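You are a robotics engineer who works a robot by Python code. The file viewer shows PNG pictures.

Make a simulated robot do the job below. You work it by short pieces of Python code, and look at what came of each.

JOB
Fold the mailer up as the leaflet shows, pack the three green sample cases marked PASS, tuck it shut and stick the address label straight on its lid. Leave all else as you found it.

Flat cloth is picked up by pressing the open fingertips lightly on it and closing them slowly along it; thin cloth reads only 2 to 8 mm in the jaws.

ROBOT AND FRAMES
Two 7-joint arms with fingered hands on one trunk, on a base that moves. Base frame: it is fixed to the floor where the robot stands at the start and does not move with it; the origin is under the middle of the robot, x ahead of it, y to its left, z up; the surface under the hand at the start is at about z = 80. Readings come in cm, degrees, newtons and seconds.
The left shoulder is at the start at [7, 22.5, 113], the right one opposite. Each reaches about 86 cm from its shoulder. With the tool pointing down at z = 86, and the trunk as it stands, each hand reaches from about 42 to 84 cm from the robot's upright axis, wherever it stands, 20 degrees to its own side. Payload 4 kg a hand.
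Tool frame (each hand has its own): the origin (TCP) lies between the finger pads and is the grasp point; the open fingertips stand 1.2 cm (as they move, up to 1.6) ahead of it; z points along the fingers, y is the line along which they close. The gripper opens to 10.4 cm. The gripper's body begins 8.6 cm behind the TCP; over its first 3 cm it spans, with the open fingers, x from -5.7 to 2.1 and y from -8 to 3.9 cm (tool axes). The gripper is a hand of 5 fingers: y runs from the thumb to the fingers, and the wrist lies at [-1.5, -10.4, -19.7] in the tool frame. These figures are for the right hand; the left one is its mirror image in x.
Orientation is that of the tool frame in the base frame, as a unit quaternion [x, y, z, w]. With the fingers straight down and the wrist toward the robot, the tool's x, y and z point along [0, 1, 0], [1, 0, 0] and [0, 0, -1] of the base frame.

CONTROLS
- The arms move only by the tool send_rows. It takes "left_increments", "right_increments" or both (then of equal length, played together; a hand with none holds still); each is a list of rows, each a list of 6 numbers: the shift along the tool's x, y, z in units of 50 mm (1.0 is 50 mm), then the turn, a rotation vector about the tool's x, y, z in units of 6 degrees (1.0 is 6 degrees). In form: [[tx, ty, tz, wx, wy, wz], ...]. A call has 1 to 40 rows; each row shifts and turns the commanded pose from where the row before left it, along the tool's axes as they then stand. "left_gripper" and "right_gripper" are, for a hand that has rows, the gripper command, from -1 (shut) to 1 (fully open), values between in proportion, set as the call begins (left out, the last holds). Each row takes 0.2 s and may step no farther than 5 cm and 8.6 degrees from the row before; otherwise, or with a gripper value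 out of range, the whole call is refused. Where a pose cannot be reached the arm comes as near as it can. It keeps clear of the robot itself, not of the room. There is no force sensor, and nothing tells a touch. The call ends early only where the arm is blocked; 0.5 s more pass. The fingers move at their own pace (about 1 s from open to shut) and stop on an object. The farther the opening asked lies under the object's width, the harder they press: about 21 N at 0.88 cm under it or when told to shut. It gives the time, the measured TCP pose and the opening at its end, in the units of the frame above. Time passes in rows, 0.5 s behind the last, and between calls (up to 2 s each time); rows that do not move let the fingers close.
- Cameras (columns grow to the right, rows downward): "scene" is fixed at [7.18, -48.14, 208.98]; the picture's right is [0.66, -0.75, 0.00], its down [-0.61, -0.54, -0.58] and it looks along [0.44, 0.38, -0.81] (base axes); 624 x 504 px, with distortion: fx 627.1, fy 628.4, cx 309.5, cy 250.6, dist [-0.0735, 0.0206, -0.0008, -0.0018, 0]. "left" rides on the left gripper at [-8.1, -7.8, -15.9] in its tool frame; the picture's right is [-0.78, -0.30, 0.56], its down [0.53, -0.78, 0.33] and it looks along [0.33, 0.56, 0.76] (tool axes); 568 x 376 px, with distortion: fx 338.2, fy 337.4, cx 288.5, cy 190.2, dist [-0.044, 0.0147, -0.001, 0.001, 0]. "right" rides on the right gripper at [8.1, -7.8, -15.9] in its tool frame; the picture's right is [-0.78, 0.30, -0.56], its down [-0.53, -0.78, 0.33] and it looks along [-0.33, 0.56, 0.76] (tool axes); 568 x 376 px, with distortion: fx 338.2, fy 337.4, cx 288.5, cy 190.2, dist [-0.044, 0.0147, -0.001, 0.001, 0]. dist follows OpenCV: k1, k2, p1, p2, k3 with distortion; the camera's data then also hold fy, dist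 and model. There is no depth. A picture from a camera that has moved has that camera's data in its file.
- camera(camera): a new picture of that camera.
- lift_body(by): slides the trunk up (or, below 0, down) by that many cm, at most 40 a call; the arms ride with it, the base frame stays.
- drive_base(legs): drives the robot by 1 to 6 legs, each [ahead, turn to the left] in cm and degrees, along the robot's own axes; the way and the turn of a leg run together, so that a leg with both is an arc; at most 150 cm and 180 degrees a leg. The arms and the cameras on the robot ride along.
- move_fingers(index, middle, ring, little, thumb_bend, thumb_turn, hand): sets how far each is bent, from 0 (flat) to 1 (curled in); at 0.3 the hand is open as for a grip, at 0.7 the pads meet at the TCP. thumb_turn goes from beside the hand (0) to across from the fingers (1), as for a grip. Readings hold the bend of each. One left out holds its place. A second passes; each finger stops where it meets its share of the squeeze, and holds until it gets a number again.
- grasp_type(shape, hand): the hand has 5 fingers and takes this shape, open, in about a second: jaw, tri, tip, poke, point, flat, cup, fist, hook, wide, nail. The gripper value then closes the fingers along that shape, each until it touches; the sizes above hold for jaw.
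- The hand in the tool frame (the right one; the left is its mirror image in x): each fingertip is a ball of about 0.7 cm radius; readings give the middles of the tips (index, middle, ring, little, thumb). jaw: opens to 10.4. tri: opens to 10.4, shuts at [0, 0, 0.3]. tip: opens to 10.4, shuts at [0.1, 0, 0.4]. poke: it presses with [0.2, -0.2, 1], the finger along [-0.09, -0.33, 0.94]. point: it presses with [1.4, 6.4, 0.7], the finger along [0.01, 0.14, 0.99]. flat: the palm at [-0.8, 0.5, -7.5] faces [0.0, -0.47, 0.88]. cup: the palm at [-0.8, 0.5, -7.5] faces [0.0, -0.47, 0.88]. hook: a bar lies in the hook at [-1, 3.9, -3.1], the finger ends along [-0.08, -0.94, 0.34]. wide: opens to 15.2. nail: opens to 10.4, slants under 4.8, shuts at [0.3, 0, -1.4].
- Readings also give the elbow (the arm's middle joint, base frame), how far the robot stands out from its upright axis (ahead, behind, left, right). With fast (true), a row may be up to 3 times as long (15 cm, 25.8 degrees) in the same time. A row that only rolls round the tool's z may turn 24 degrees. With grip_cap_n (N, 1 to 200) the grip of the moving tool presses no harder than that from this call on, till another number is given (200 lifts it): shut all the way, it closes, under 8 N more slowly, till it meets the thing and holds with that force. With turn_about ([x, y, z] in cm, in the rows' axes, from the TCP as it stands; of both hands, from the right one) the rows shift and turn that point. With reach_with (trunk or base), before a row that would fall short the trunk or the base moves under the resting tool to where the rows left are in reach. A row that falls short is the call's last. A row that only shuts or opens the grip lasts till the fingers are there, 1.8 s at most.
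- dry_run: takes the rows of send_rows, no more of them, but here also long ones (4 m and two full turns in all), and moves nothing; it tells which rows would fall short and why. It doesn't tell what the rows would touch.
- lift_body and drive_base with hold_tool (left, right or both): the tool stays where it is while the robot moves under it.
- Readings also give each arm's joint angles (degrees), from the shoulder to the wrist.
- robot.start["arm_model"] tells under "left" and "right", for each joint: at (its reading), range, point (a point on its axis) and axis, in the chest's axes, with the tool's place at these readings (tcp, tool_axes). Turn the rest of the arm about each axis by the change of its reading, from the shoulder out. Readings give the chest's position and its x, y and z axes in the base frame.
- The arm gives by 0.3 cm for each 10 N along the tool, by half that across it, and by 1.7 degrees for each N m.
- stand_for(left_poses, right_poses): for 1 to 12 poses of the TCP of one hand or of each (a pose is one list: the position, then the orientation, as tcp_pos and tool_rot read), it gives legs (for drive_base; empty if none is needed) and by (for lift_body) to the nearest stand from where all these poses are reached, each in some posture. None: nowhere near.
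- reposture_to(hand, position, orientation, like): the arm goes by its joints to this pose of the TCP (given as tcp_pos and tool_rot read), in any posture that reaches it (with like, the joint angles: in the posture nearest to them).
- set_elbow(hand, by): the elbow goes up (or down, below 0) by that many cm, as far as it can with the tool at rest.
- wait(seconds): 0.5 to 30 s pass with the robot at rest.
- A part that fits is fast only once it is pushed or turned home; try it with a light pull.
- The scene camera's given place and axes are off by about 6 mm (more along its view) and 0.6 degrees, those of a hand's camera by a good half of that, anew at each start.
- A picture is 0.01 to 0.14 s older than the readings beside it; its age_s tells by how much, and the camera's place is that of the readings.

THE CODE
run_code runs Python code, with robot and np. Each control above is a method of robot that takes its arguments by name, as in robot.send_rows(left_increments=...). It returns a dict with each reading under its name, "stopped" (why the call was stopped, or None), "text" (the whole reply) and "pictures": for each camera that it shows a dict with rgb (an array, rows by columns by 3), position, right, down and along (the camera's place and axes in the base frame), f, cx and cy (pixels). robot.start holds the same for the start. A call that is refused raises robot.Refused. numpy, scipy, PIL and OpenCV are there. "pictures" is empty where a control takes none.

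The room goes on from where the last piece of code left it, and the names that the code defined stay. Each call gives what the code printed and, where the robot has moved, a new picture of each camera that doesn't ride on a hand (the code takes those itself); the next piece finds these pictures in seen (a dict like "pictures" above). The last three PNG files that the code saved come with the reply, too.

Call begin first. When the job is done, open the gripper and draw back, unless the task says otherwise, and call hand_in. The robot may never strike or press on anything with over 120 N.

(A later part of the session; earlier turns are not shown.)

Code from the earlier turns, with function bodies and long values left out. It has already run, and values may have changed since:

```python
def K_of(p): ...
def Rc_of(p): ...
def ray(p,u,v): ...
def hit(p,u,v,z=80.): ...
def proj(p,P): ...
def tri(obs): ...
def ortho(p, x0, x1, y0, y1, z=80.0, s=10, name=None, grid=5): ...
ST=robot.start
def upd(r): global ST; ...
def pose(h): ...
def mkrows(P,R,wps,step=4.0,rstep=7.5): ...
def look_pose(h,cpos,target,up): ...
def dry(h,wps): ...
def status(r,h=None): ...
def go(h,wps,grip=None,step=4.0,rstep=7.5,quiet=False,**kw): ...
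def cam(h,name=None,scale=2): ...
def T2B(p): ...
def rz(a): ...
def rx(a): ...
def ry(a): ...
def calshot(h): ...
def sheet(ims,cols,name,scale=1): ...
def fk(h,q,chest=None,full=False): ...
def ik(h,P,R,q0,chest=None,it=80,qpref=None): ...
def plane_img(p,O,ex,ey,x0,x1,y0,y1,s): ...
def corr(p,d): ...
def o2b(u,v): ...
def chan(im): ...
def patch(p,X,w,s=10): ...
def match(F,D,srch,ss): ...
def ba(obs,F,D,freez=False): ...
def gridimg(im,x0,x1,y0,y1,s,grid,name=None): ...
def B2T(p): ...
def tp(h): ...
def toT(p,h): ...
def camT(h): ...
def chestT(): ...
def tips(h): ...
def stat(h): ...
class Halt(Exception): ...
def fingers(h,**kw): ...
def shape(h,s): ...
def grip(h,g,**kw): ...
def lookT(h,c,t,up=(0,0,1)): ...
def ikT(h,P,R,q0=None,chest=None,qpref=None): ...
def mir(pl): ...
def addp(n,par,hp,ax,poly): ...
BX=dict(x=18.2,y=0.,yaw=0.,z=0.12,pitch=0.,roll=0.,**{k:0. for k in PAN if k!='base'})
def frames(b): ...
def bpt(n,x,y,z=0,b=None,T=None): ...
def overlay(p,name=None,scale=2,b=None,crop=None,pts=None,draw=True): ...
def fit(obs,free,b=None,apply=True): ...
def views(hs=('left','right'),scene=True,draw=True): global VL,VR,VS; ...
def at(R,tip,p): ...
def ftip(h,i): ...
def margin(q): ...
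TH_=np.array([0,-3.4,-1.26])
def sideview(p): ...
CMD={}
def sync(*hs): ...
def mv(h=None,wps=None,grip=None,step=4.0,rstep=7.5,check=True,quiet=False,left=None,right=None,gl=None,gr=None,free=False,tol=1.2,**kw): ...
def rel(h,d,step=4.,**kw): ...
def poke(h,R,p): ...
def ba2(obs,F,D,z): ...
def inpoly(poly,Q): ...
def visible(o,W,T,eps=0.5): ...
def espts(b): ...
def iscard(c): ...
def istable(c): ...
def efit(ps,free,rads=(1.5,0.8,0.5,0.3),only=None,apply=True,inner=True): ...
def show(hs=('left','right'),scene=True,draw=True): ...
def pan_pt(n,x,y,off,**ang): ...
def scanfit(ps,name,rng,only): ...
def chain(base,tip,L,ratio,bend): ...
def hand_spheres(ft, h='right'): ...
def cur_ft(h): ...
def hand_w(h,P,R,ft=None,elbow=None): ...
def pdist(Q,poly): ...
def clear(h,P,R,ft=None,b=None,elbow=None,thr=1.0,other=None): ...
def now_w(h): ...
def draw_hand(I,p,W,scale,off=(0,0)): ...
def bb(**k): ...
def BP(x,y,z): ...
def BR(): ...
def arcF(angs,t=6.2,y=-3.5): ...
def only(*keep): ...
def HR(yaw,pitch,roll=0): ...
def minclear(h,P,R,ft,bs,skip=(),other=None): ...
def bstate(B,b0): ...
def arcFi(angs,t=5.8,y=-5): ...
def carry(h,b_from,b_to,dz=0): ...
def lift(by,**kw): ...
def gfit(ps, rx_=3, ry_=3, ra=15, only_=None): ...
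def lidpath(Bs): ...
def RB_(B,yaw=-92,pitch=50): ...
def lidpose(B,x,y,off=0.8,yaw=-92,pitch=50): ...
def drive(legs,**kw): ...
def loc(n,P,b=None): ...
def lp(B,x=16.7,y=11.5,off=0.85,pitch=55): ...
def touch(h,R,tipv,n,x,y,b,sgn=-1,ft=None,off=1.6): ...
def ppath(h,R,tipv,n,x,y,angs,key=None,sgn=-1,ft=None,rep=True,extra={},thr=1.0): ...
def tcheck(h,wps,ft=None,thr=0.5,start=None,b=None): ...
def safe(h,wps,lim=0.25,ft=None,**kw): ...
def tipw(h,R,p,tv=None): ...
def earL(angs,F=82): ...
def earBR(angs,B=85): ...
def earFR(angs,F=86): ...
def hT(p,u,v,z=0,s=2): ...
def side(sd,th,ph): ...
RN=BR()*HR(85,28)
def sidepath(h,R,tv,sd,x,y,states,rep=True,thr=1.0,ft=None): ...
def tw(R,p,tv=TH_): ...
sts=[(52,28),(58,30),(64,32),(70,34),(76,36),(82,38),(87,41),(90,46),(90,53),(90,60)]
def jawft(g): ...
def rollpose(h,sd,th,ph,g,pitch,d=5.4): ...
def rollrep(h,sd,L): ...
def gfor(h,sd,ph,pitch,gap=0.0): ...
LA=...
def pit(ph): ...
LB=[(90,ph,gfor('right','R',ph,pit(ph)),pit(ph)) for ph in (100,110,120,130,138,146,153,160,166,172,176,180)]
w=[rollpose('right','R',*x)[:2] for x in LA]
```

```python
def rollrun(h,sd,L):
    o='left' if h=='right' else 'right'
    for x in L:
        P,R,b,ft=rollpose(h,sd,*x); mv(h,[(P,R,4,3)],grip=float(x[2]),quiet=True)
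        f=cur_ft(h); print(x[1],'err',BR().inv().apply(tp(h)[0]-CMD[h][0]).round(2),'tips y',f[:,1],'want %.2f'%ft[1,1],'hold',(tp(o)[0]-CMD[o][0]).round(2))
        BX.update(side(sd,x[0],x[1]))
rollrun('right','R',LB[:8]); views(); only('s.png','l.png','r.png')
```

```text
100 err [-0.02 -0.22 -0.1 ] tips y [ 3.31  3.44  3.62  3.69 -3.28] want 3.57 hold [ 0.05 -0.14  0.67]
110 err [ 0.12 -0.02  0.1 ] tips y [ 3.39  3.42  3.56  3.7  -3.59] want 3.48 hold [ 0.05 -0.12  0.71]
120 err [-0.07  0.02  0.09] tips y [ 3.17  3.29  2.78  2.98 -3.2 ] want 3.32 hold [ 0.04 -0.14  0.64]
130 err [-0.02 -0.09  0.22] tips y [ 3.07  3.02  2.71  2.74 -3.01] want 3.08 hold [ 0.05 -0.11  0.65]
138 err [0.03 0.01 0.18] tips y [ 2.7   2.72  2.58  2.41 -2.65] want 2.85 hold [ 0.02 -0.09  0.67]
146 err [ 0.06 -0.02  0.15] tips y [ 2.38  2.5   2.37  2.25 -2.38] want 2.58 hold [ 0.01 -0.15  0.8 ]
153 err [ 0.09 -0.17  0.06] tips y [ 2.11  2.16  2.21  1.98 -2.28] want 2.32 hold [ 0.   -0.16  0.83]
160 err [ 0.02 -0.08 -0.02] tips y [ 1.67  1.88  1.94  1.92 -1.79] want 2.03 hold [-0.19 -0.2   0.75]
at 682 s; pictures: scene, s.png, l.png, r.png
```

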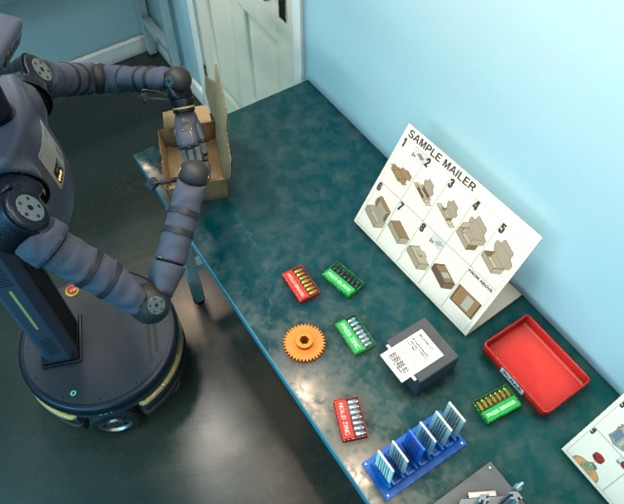

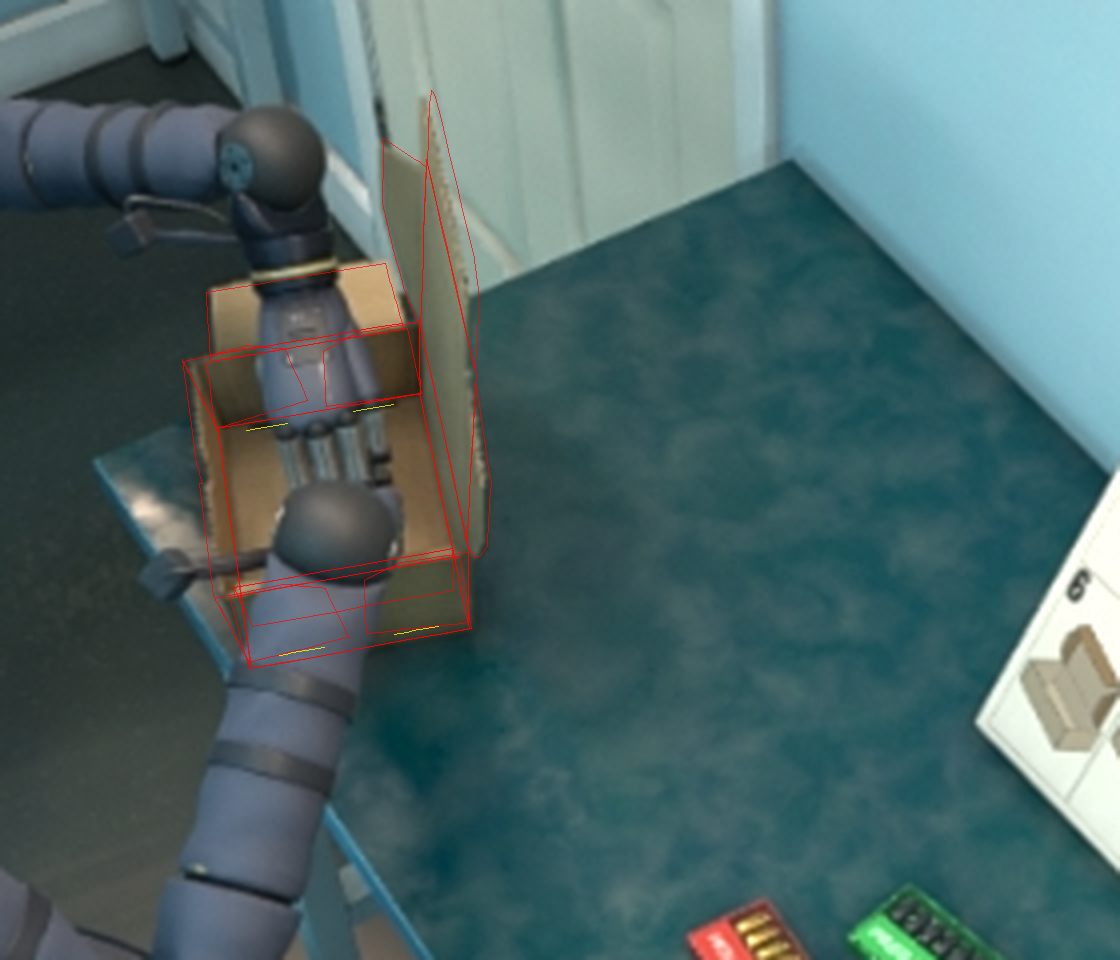

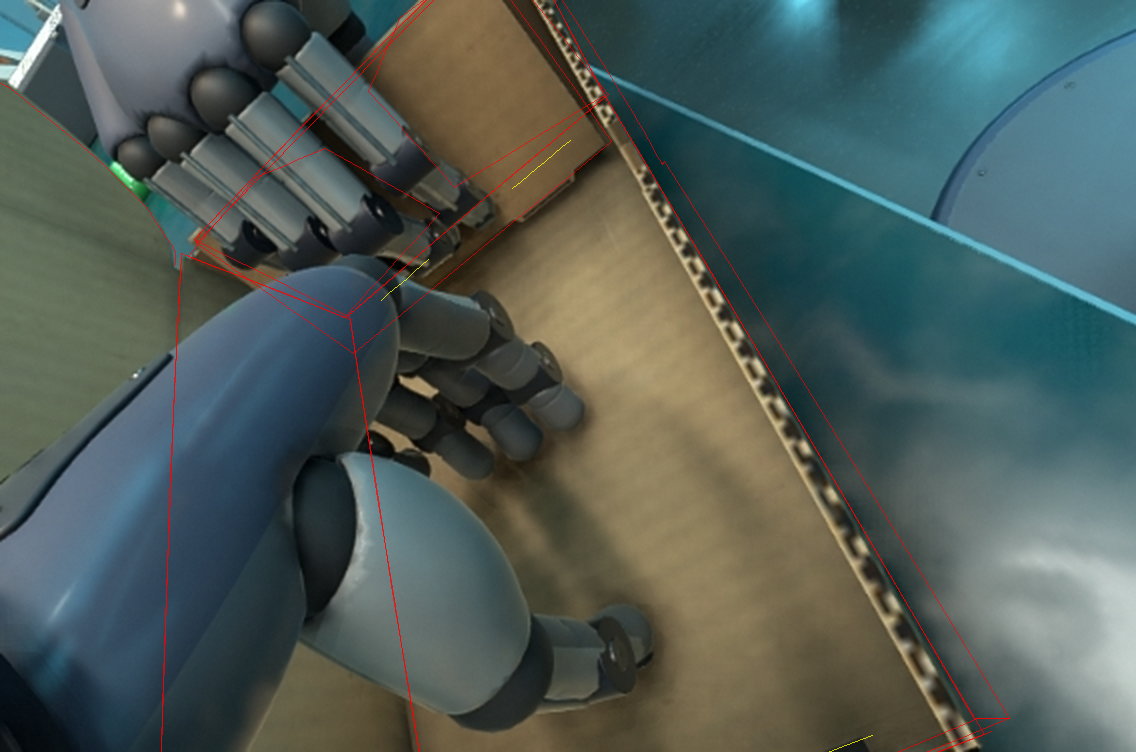

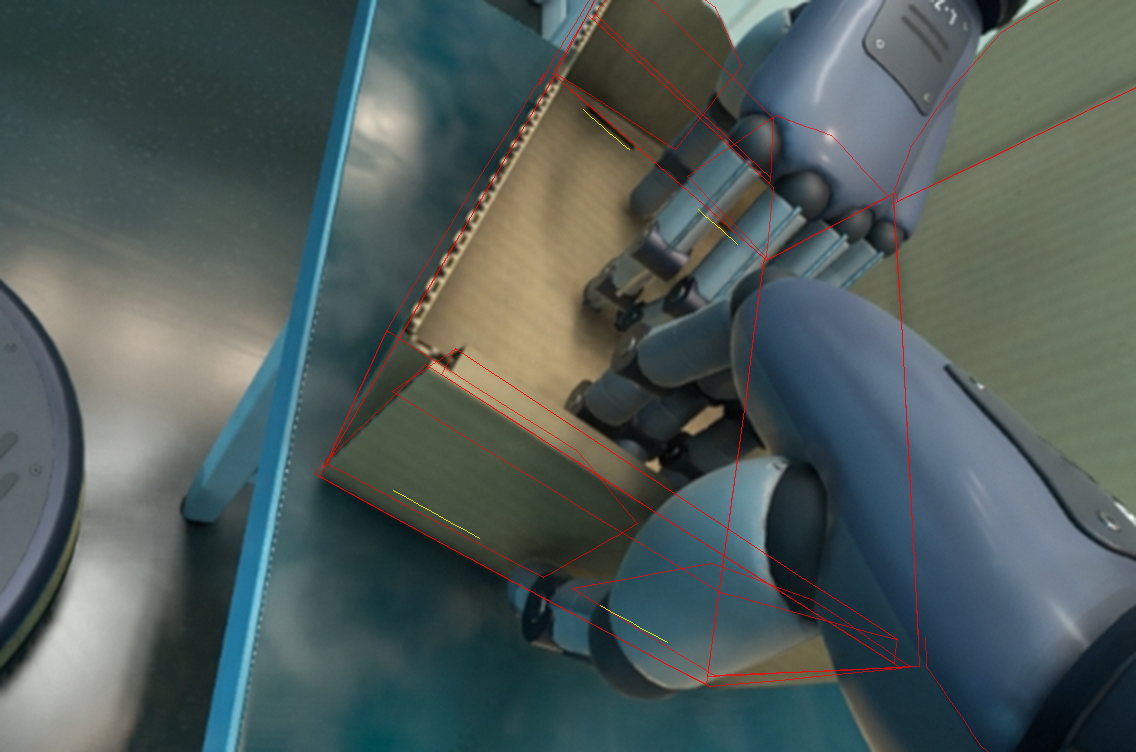

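```python
import inspect
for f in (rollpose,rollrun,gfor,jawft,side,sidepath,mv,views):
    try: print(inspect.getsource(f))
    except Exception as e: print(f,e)
print(LA); print(LB); print(BX)
stat()
views()
```

```text
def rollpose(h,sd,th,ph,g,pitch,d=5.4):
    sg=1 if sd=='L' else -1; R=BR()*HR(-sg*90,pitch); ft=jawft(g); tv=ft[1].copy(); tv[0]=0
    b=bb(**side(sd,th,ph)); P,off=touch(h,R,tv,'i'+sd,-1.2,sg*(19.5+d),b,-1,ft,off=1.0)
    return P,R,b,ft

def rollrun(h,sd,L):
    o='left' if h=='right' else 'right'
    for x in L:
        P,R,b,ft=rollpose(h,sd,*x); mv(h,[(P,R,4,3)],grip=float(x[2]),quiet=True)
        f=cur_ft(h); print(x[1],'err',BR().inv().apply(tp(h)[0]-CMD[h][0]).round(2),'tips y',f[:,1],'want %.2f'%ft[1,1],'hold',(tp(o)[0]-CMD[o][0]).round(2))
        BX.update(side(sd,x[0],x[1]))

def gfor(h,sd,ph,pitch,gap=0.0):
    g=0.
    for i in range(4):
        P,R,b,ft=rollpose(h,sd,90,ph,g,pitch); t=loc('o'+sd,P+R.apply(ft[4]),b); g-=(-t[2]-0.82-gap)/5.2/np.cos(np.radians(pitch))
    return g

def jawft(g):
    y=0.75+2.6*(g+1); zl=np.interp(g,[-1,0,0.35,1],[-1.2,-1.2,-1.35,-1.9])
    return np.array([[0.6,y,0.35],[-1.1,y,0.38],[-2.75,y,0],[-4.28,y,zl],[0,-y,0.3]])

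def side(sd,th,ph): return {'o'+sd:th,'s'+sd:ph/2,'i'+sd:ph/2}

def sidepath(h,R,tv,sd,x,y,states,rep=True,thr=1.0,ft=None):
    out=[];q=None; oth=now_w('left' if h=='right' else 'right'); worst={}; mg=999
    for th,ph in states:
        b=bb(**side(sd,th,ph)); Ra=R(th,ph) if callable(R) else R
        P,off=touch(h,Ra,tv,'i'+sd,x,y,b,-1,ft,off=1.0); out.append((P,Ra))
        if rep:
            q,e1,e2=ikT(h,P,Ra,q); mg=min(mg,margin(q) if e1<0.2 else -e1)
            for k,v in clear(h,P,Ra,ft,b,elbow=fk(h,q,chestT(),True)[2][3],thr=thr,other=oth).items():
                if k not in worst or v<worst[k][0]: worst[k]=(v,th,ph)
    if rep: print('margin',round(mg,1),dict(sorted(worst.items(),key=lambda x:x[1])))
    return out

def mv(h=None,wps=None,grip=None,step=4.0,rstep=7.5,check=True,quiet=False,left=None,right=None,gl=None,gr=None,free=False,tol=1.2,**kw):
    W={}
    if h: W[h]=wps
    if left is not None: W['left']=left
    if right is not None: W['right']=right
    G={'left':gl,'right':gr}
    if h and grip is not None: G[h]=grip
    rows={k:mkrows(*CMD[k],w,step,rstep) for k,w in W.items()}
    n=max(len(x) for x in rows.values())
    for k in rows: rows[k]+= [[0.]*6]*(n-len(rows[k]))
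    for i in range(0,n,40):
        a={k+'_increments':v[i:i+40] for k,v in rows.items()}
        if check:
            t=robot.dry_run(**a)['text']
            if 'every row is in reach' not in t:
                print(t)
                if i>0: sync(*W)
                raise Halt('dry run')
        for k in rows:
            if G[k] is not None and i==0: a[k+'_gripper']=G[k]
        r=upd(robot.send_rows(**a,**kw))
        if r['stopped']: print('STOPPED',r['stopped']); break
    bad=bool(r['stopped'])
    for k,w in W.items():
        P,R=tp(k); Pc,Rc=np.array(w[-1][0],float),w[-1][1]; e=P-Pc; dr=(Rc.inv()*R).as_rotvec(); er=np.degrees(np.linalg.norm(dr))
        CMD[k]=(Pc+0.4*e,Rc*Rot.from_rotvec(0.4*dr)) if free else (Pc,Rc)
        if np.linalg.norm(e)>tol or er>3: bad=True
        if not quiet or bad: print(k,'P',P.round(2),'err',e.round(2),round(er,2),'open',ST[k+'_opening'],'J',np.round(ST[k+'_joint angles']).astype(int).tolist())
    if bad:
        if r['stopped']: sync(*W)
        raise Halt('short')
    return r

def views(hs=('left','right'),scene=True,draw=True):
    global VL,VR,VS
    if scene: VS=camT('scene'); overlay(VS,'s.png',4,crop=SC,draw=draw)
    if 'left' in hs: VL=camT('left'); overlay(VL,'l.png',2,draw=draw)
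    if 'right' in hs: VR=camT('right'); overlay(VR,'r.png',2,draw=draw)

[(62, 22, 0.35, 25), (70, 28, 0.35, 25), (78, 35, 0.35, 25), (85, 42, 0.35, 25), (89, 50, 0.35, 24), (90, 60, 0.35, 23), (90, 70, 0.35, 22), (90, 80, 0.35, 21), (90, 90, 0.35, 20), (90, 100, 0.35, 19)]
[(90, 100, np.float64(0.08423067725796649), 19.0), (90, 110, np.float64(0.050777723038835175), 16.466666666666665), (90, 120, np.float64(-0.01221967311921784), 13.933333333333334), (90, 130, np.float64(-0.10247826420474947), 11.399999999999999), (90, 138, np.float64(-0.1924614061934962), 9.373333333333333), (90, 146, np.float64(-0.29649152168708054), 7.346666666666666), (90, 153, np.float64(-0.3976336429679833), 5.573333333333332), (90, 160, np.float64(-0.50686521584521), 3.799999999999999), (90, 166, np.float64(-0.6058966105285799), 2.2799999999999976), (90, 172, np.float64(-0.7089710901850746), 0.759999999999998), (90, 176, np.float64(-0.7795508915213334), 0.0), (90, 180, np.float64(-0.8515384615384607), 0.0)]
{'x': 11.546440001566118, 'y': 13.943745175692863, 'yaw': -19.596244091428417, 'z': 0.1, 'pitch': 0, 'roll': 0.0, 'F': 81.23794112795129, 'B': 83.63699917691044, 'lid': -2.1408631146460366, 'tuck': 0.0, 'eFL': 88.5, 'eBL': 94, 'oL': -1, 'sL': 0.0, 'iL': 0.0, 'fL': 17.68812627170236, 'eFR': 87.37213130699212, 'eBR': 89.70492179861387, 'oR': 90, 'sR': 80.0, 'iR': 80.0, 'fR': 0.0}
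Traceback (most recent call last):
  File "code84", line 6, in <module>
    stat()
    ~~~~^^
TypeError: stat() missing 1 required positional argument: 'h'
at 682 s; pictures: none, as the robot has not moved
```

```python
stat('left');stat('right')
rollrun('right','R',LB[8:10])
views()
```

```text
left P [11.58 17.37  1.55] open 5.36 bend [0.49, 0.5, 0.5, 0.5, 0.49, 1.0] J [27, 46, -30, 115, 83, -83, -45]
right P [6.92 4.45 2.89] open 2.62 bend [0.64, 0.63, 0.61, 0.63, 0.6, 1.0] J [40, 20, -48, 110, 67, -81, -26]
166 err [ 0.06 -0.17  0.05] tips y [ 1.41  1.53  1.74  1.65 -1.39] want 1.77 hold [-0.16 -0.2   0.79]
172 err [-0.01 -0.11  0.03] tips y [ 1.41  1.4   1.57  1.37 -1.25] want 1.51 hold [-0.17 -0.17  0.73]
at 684 s; pictures: scene, s.png, l.png, r.png
```

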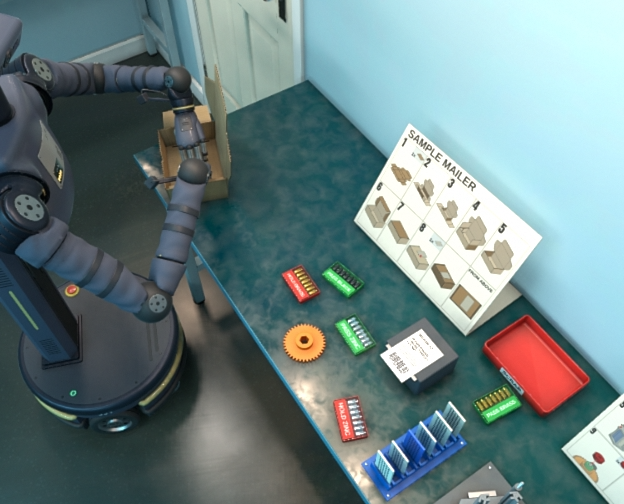

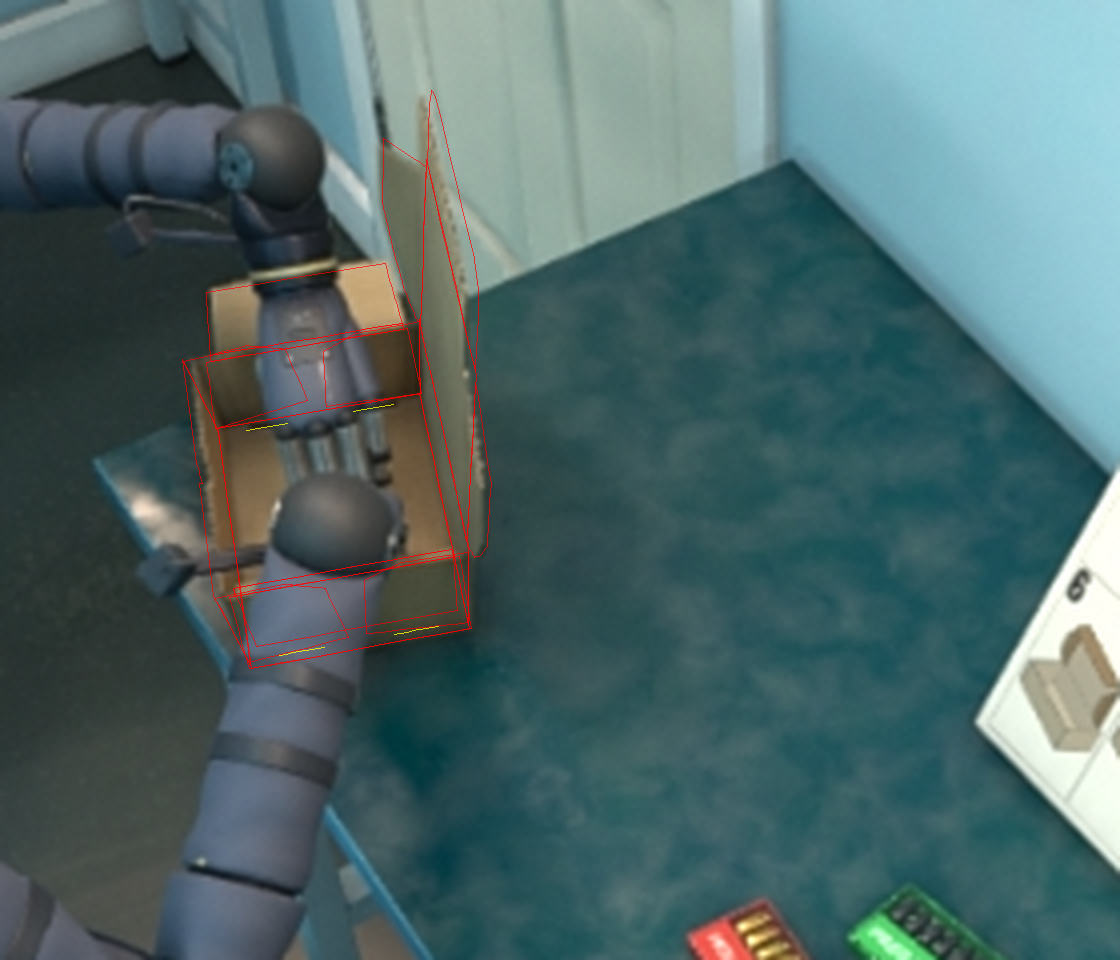

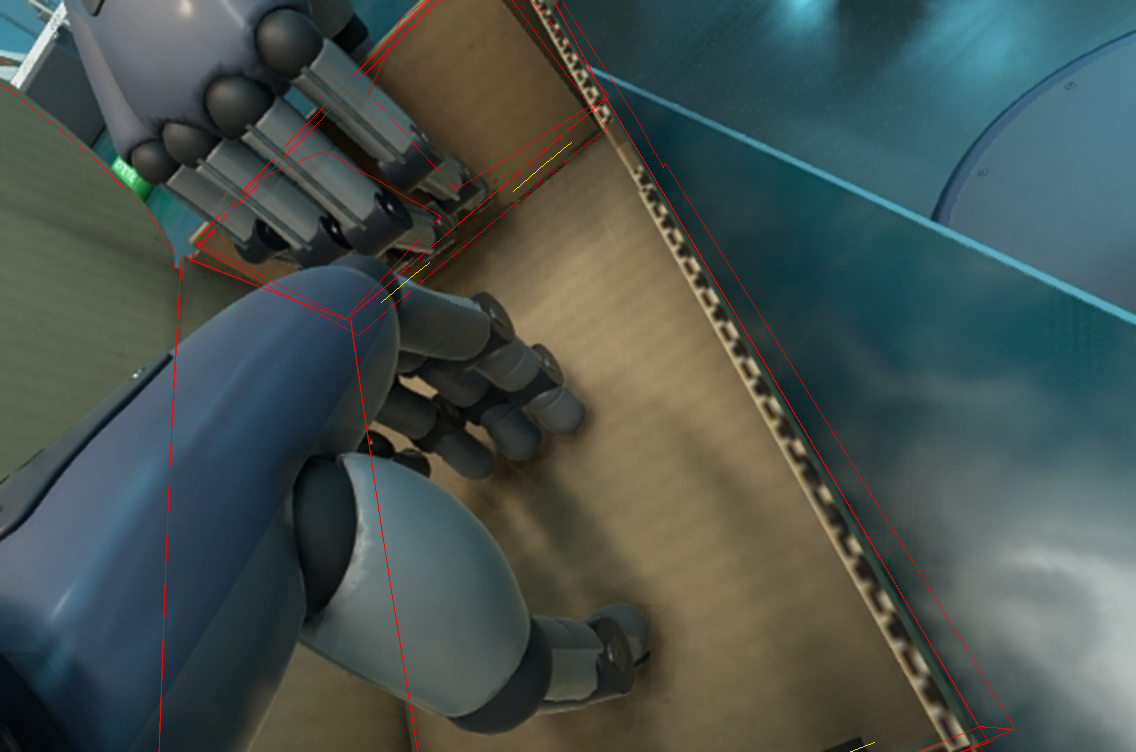

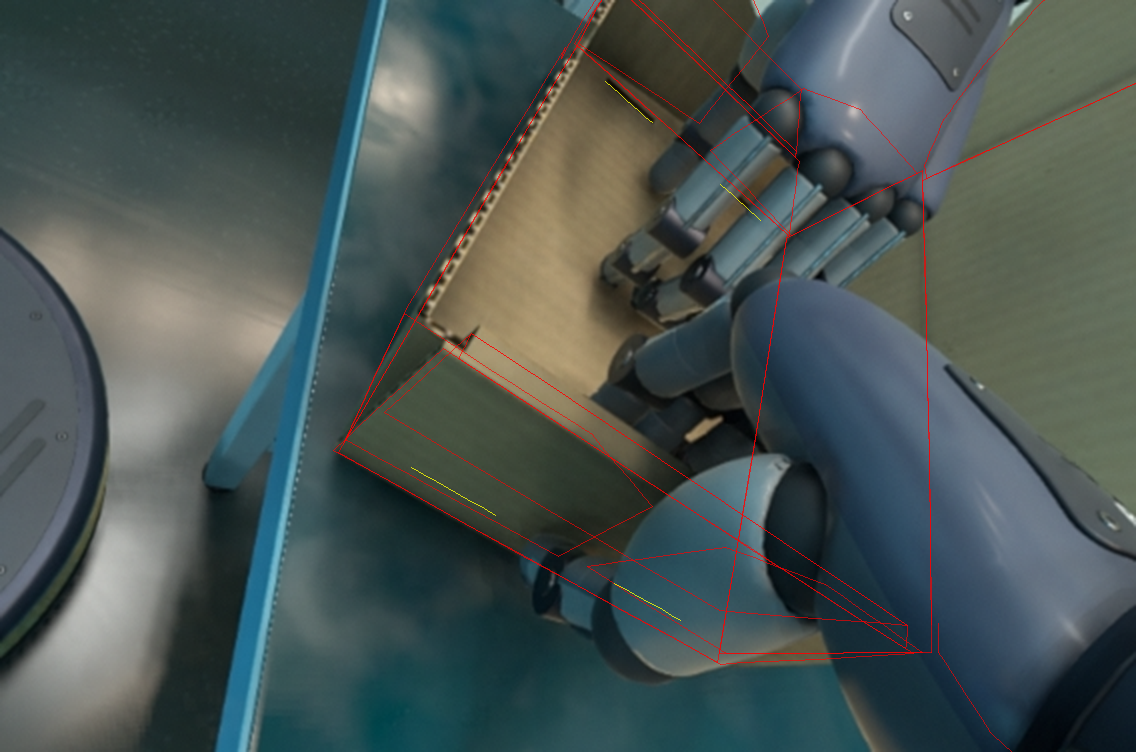

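```python
rollrun('right','R',LB[10:])
grip('right',-1)
upd(robot.wait(seconds=1.5))
print(cur_ft('right'), ST['right_opening'], BR().inv().apply(tp('right')[0]-CMD['right'][0]).round(2))
views(draw=False)
```

```text
176 err [ 0.01 -0.07  0.11] tips y [ 1.22  1.19  1.57  1.18 -1.02] want 1.32 hold [-0.06 -0.11  0.76]
180 err [-0.02 -0.07  0.25] tips y [ 0.96  1.06  1.46  1.14 -0.9 ] want 1.14 hold [-0.01 -0.1   0.79]
[[ 0.53  0.96  0.33]
 [-1.08  0.98  0.24]
 [-2.72  1.2  -0.13]
 [-4.35  0.98 -1.19]
 [ 0.06 -0.89  0.16]] 1.01 [-0.02 -0.03  0.28]
at 688 s; pictures: scene, s.png, l.png, r.png
```

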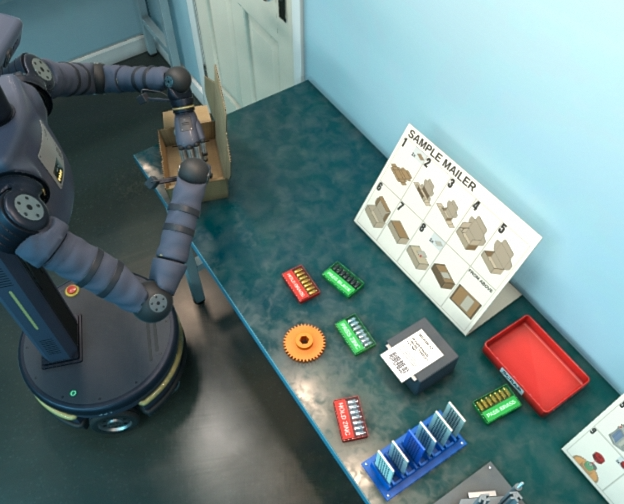

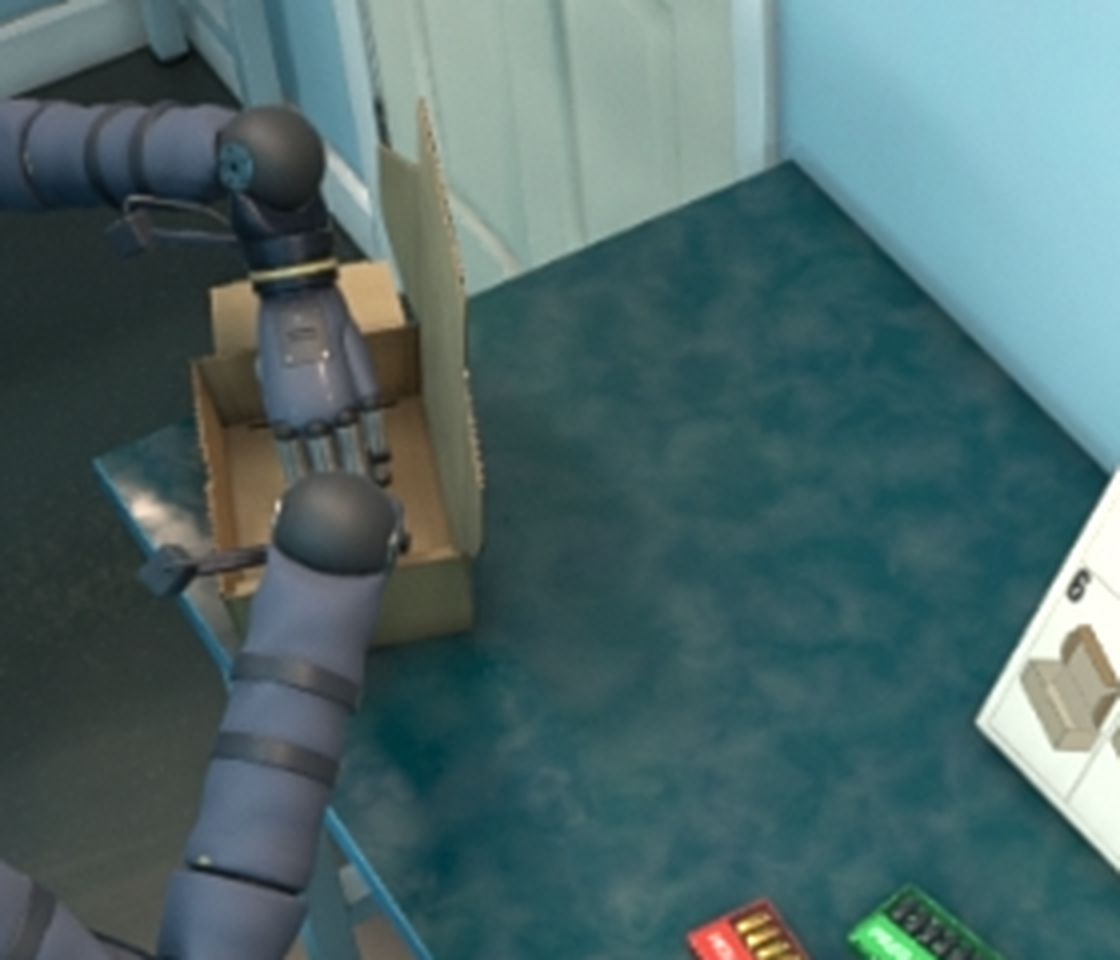

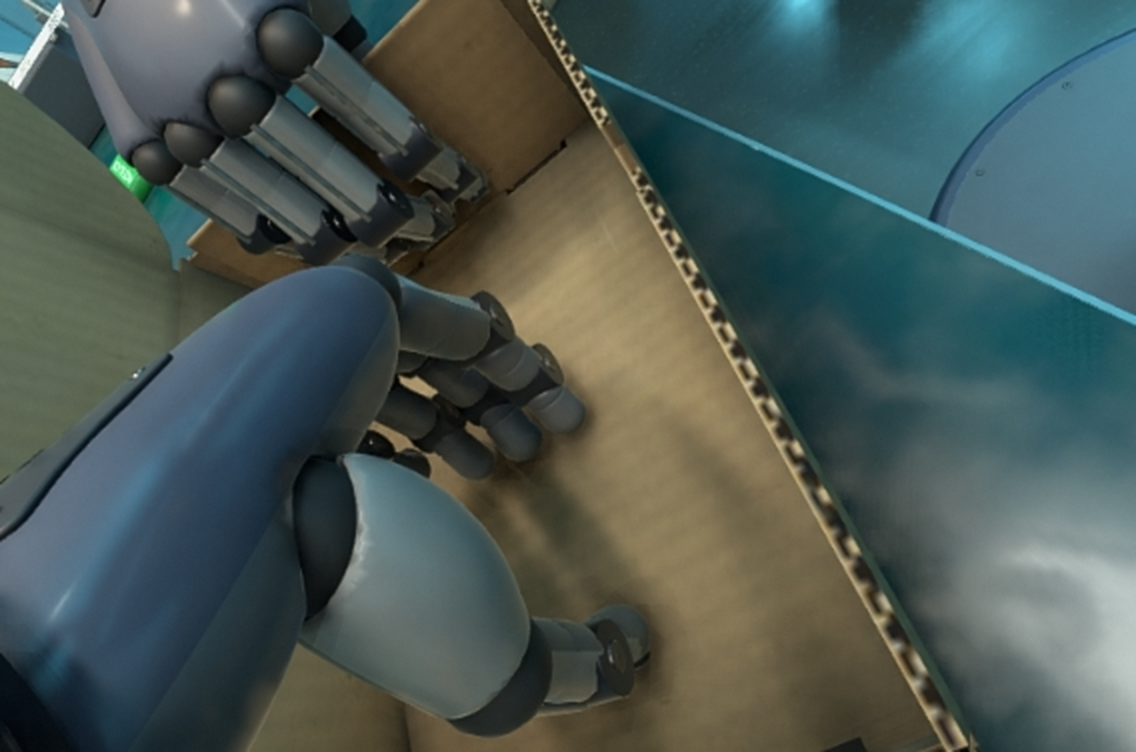

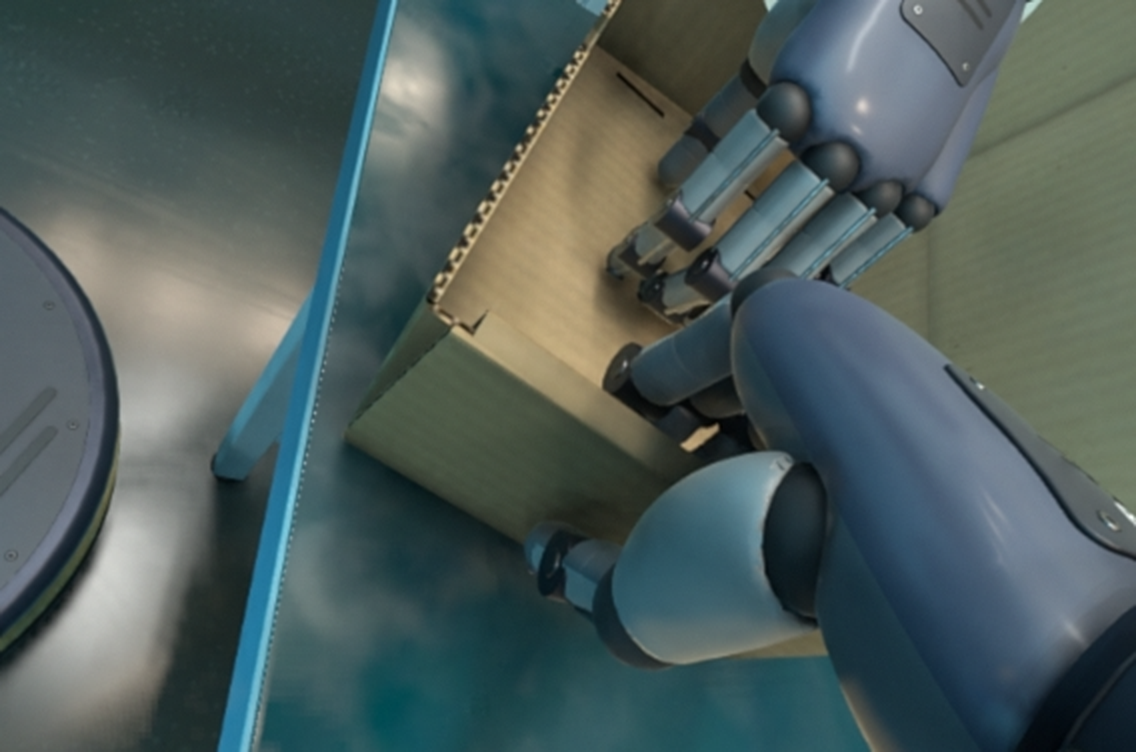

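```python
upd(robot.wait(seconds=25))
A=camT('left')
grip('right',-0.3); upd(robot.wait(seconds=2))
print(cur_ft('right'), ST['right_opening'], BR().inv().apply(tp('right')[0]-CMD['right'][0]).round(2))
views(draw=False)
```

```text
[[ 0.59  2.49  0.45]
 [-1.07  2.49  0.37]
 [-2.78  2.5  -0.05]
 [-4.29  2.74 -1.2 ]
 [ 0.   -2.58  0.29]] 3.55 [ 0.09 -0.04 -0.  ]
at 717 s; pictures: scene, s.png, l.png, r.png
```

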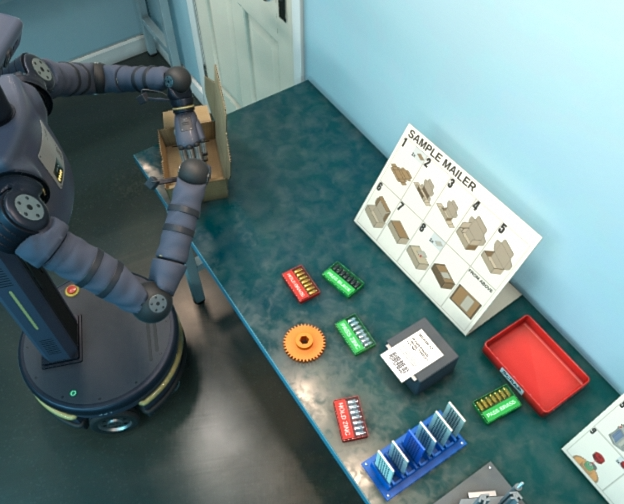

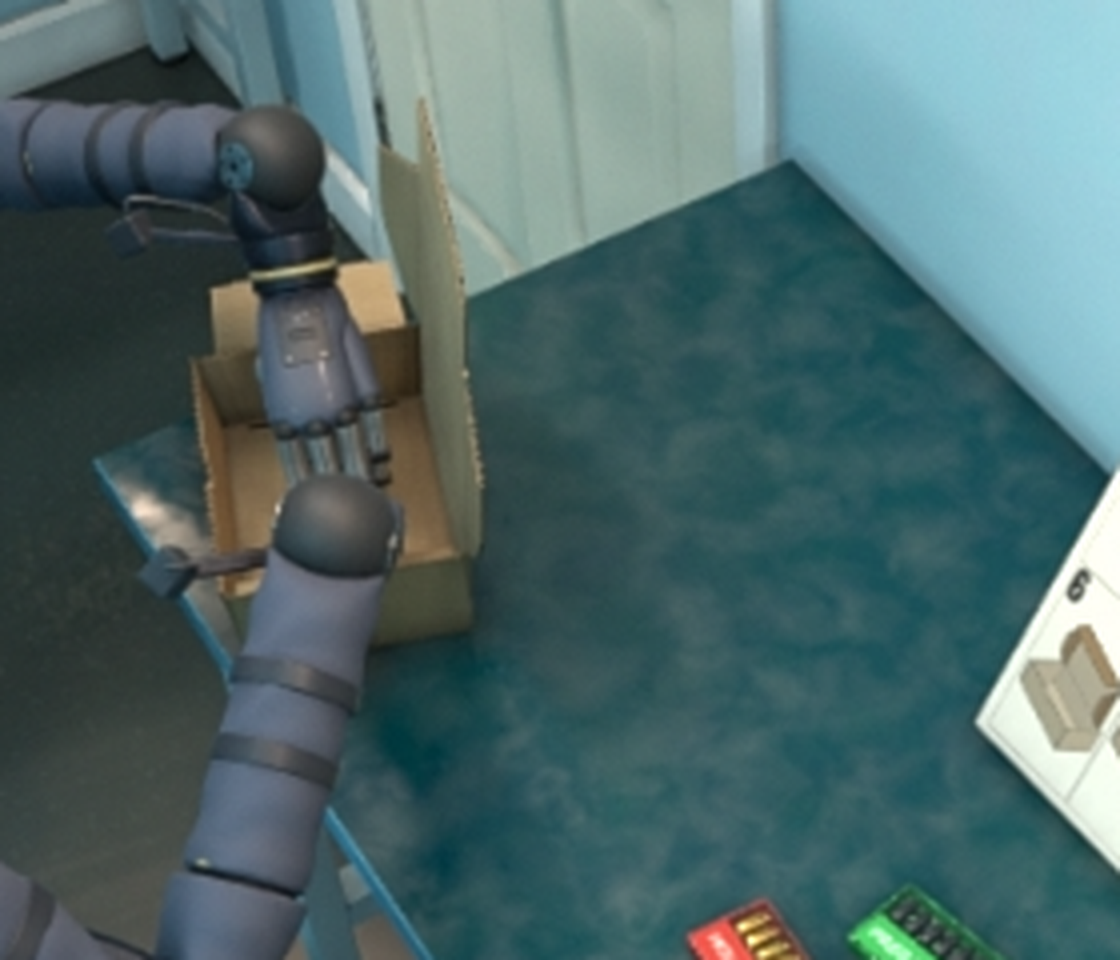

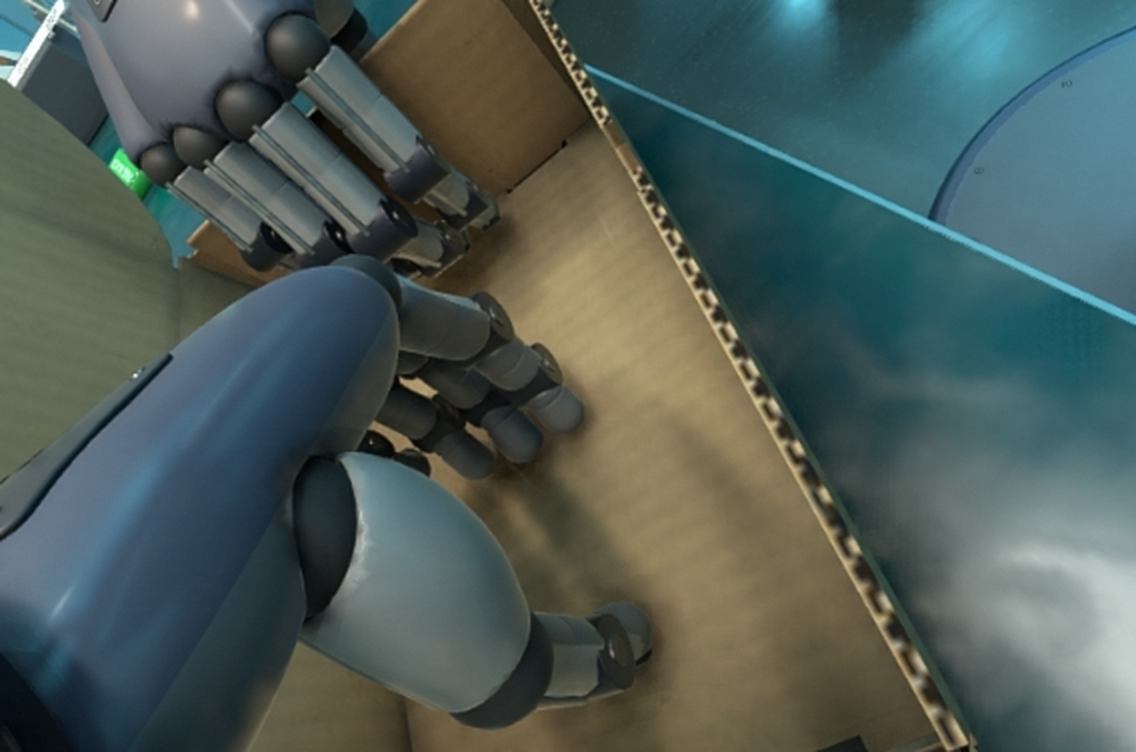

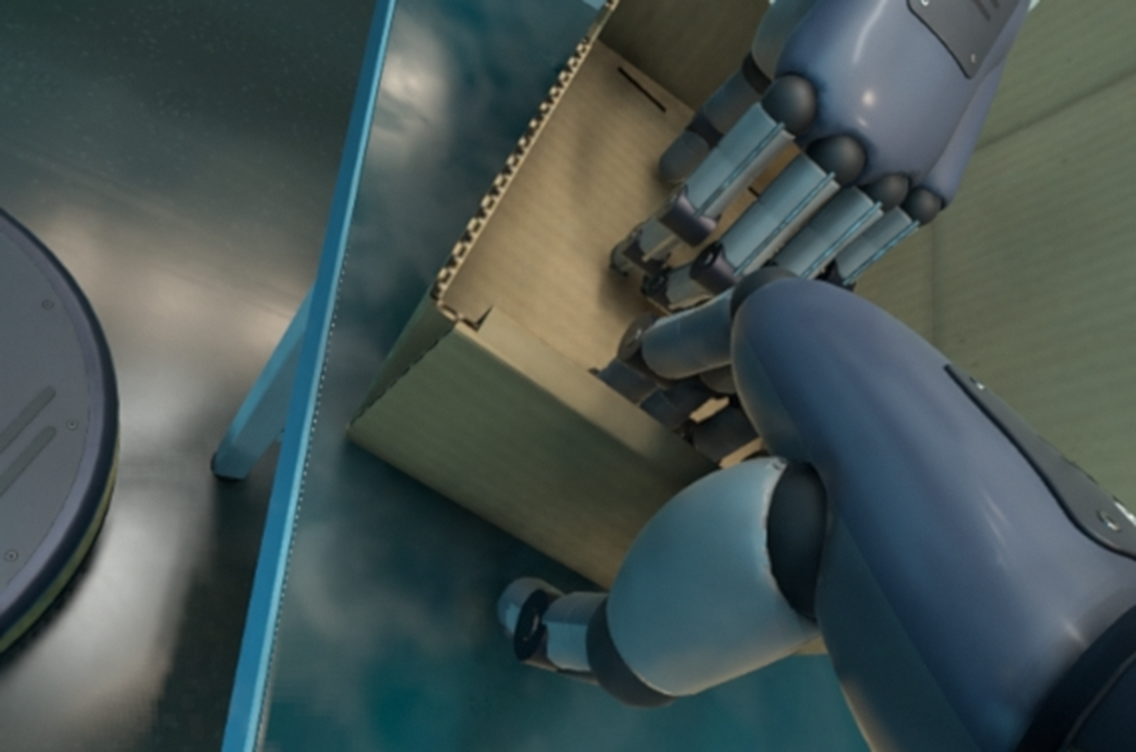

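```python
BX.update(side('R',90,180)); BX['F']=88; BX['eFR']=90;BX['eBR']=90
P,R=CMD['right']; mv('right',[(P+[0,0,4],R),(P+[0,0,9]+BR().apply([0,-2,0]),R)])
P,R=CMD['left']; mv('left',[(P+[0,0,2],R,1.0),(P+[0,0,11],R)],free=True)
views()
```

```text
right P [ 5.99  1.74 11.26] err [ 0.03 -0.09 -0.07] 0.16 open 3.55 J [50, 20, -43, 114, 74, -93, -19]
left P [11.76 17.8  11.81] err [-0.02  0.23  0.01] 0.16 open 5.14 J [40, 46, -27, 119, 93, -93, -34]
at 720 s; pictures: scene, s.png, l.png, r.png
```

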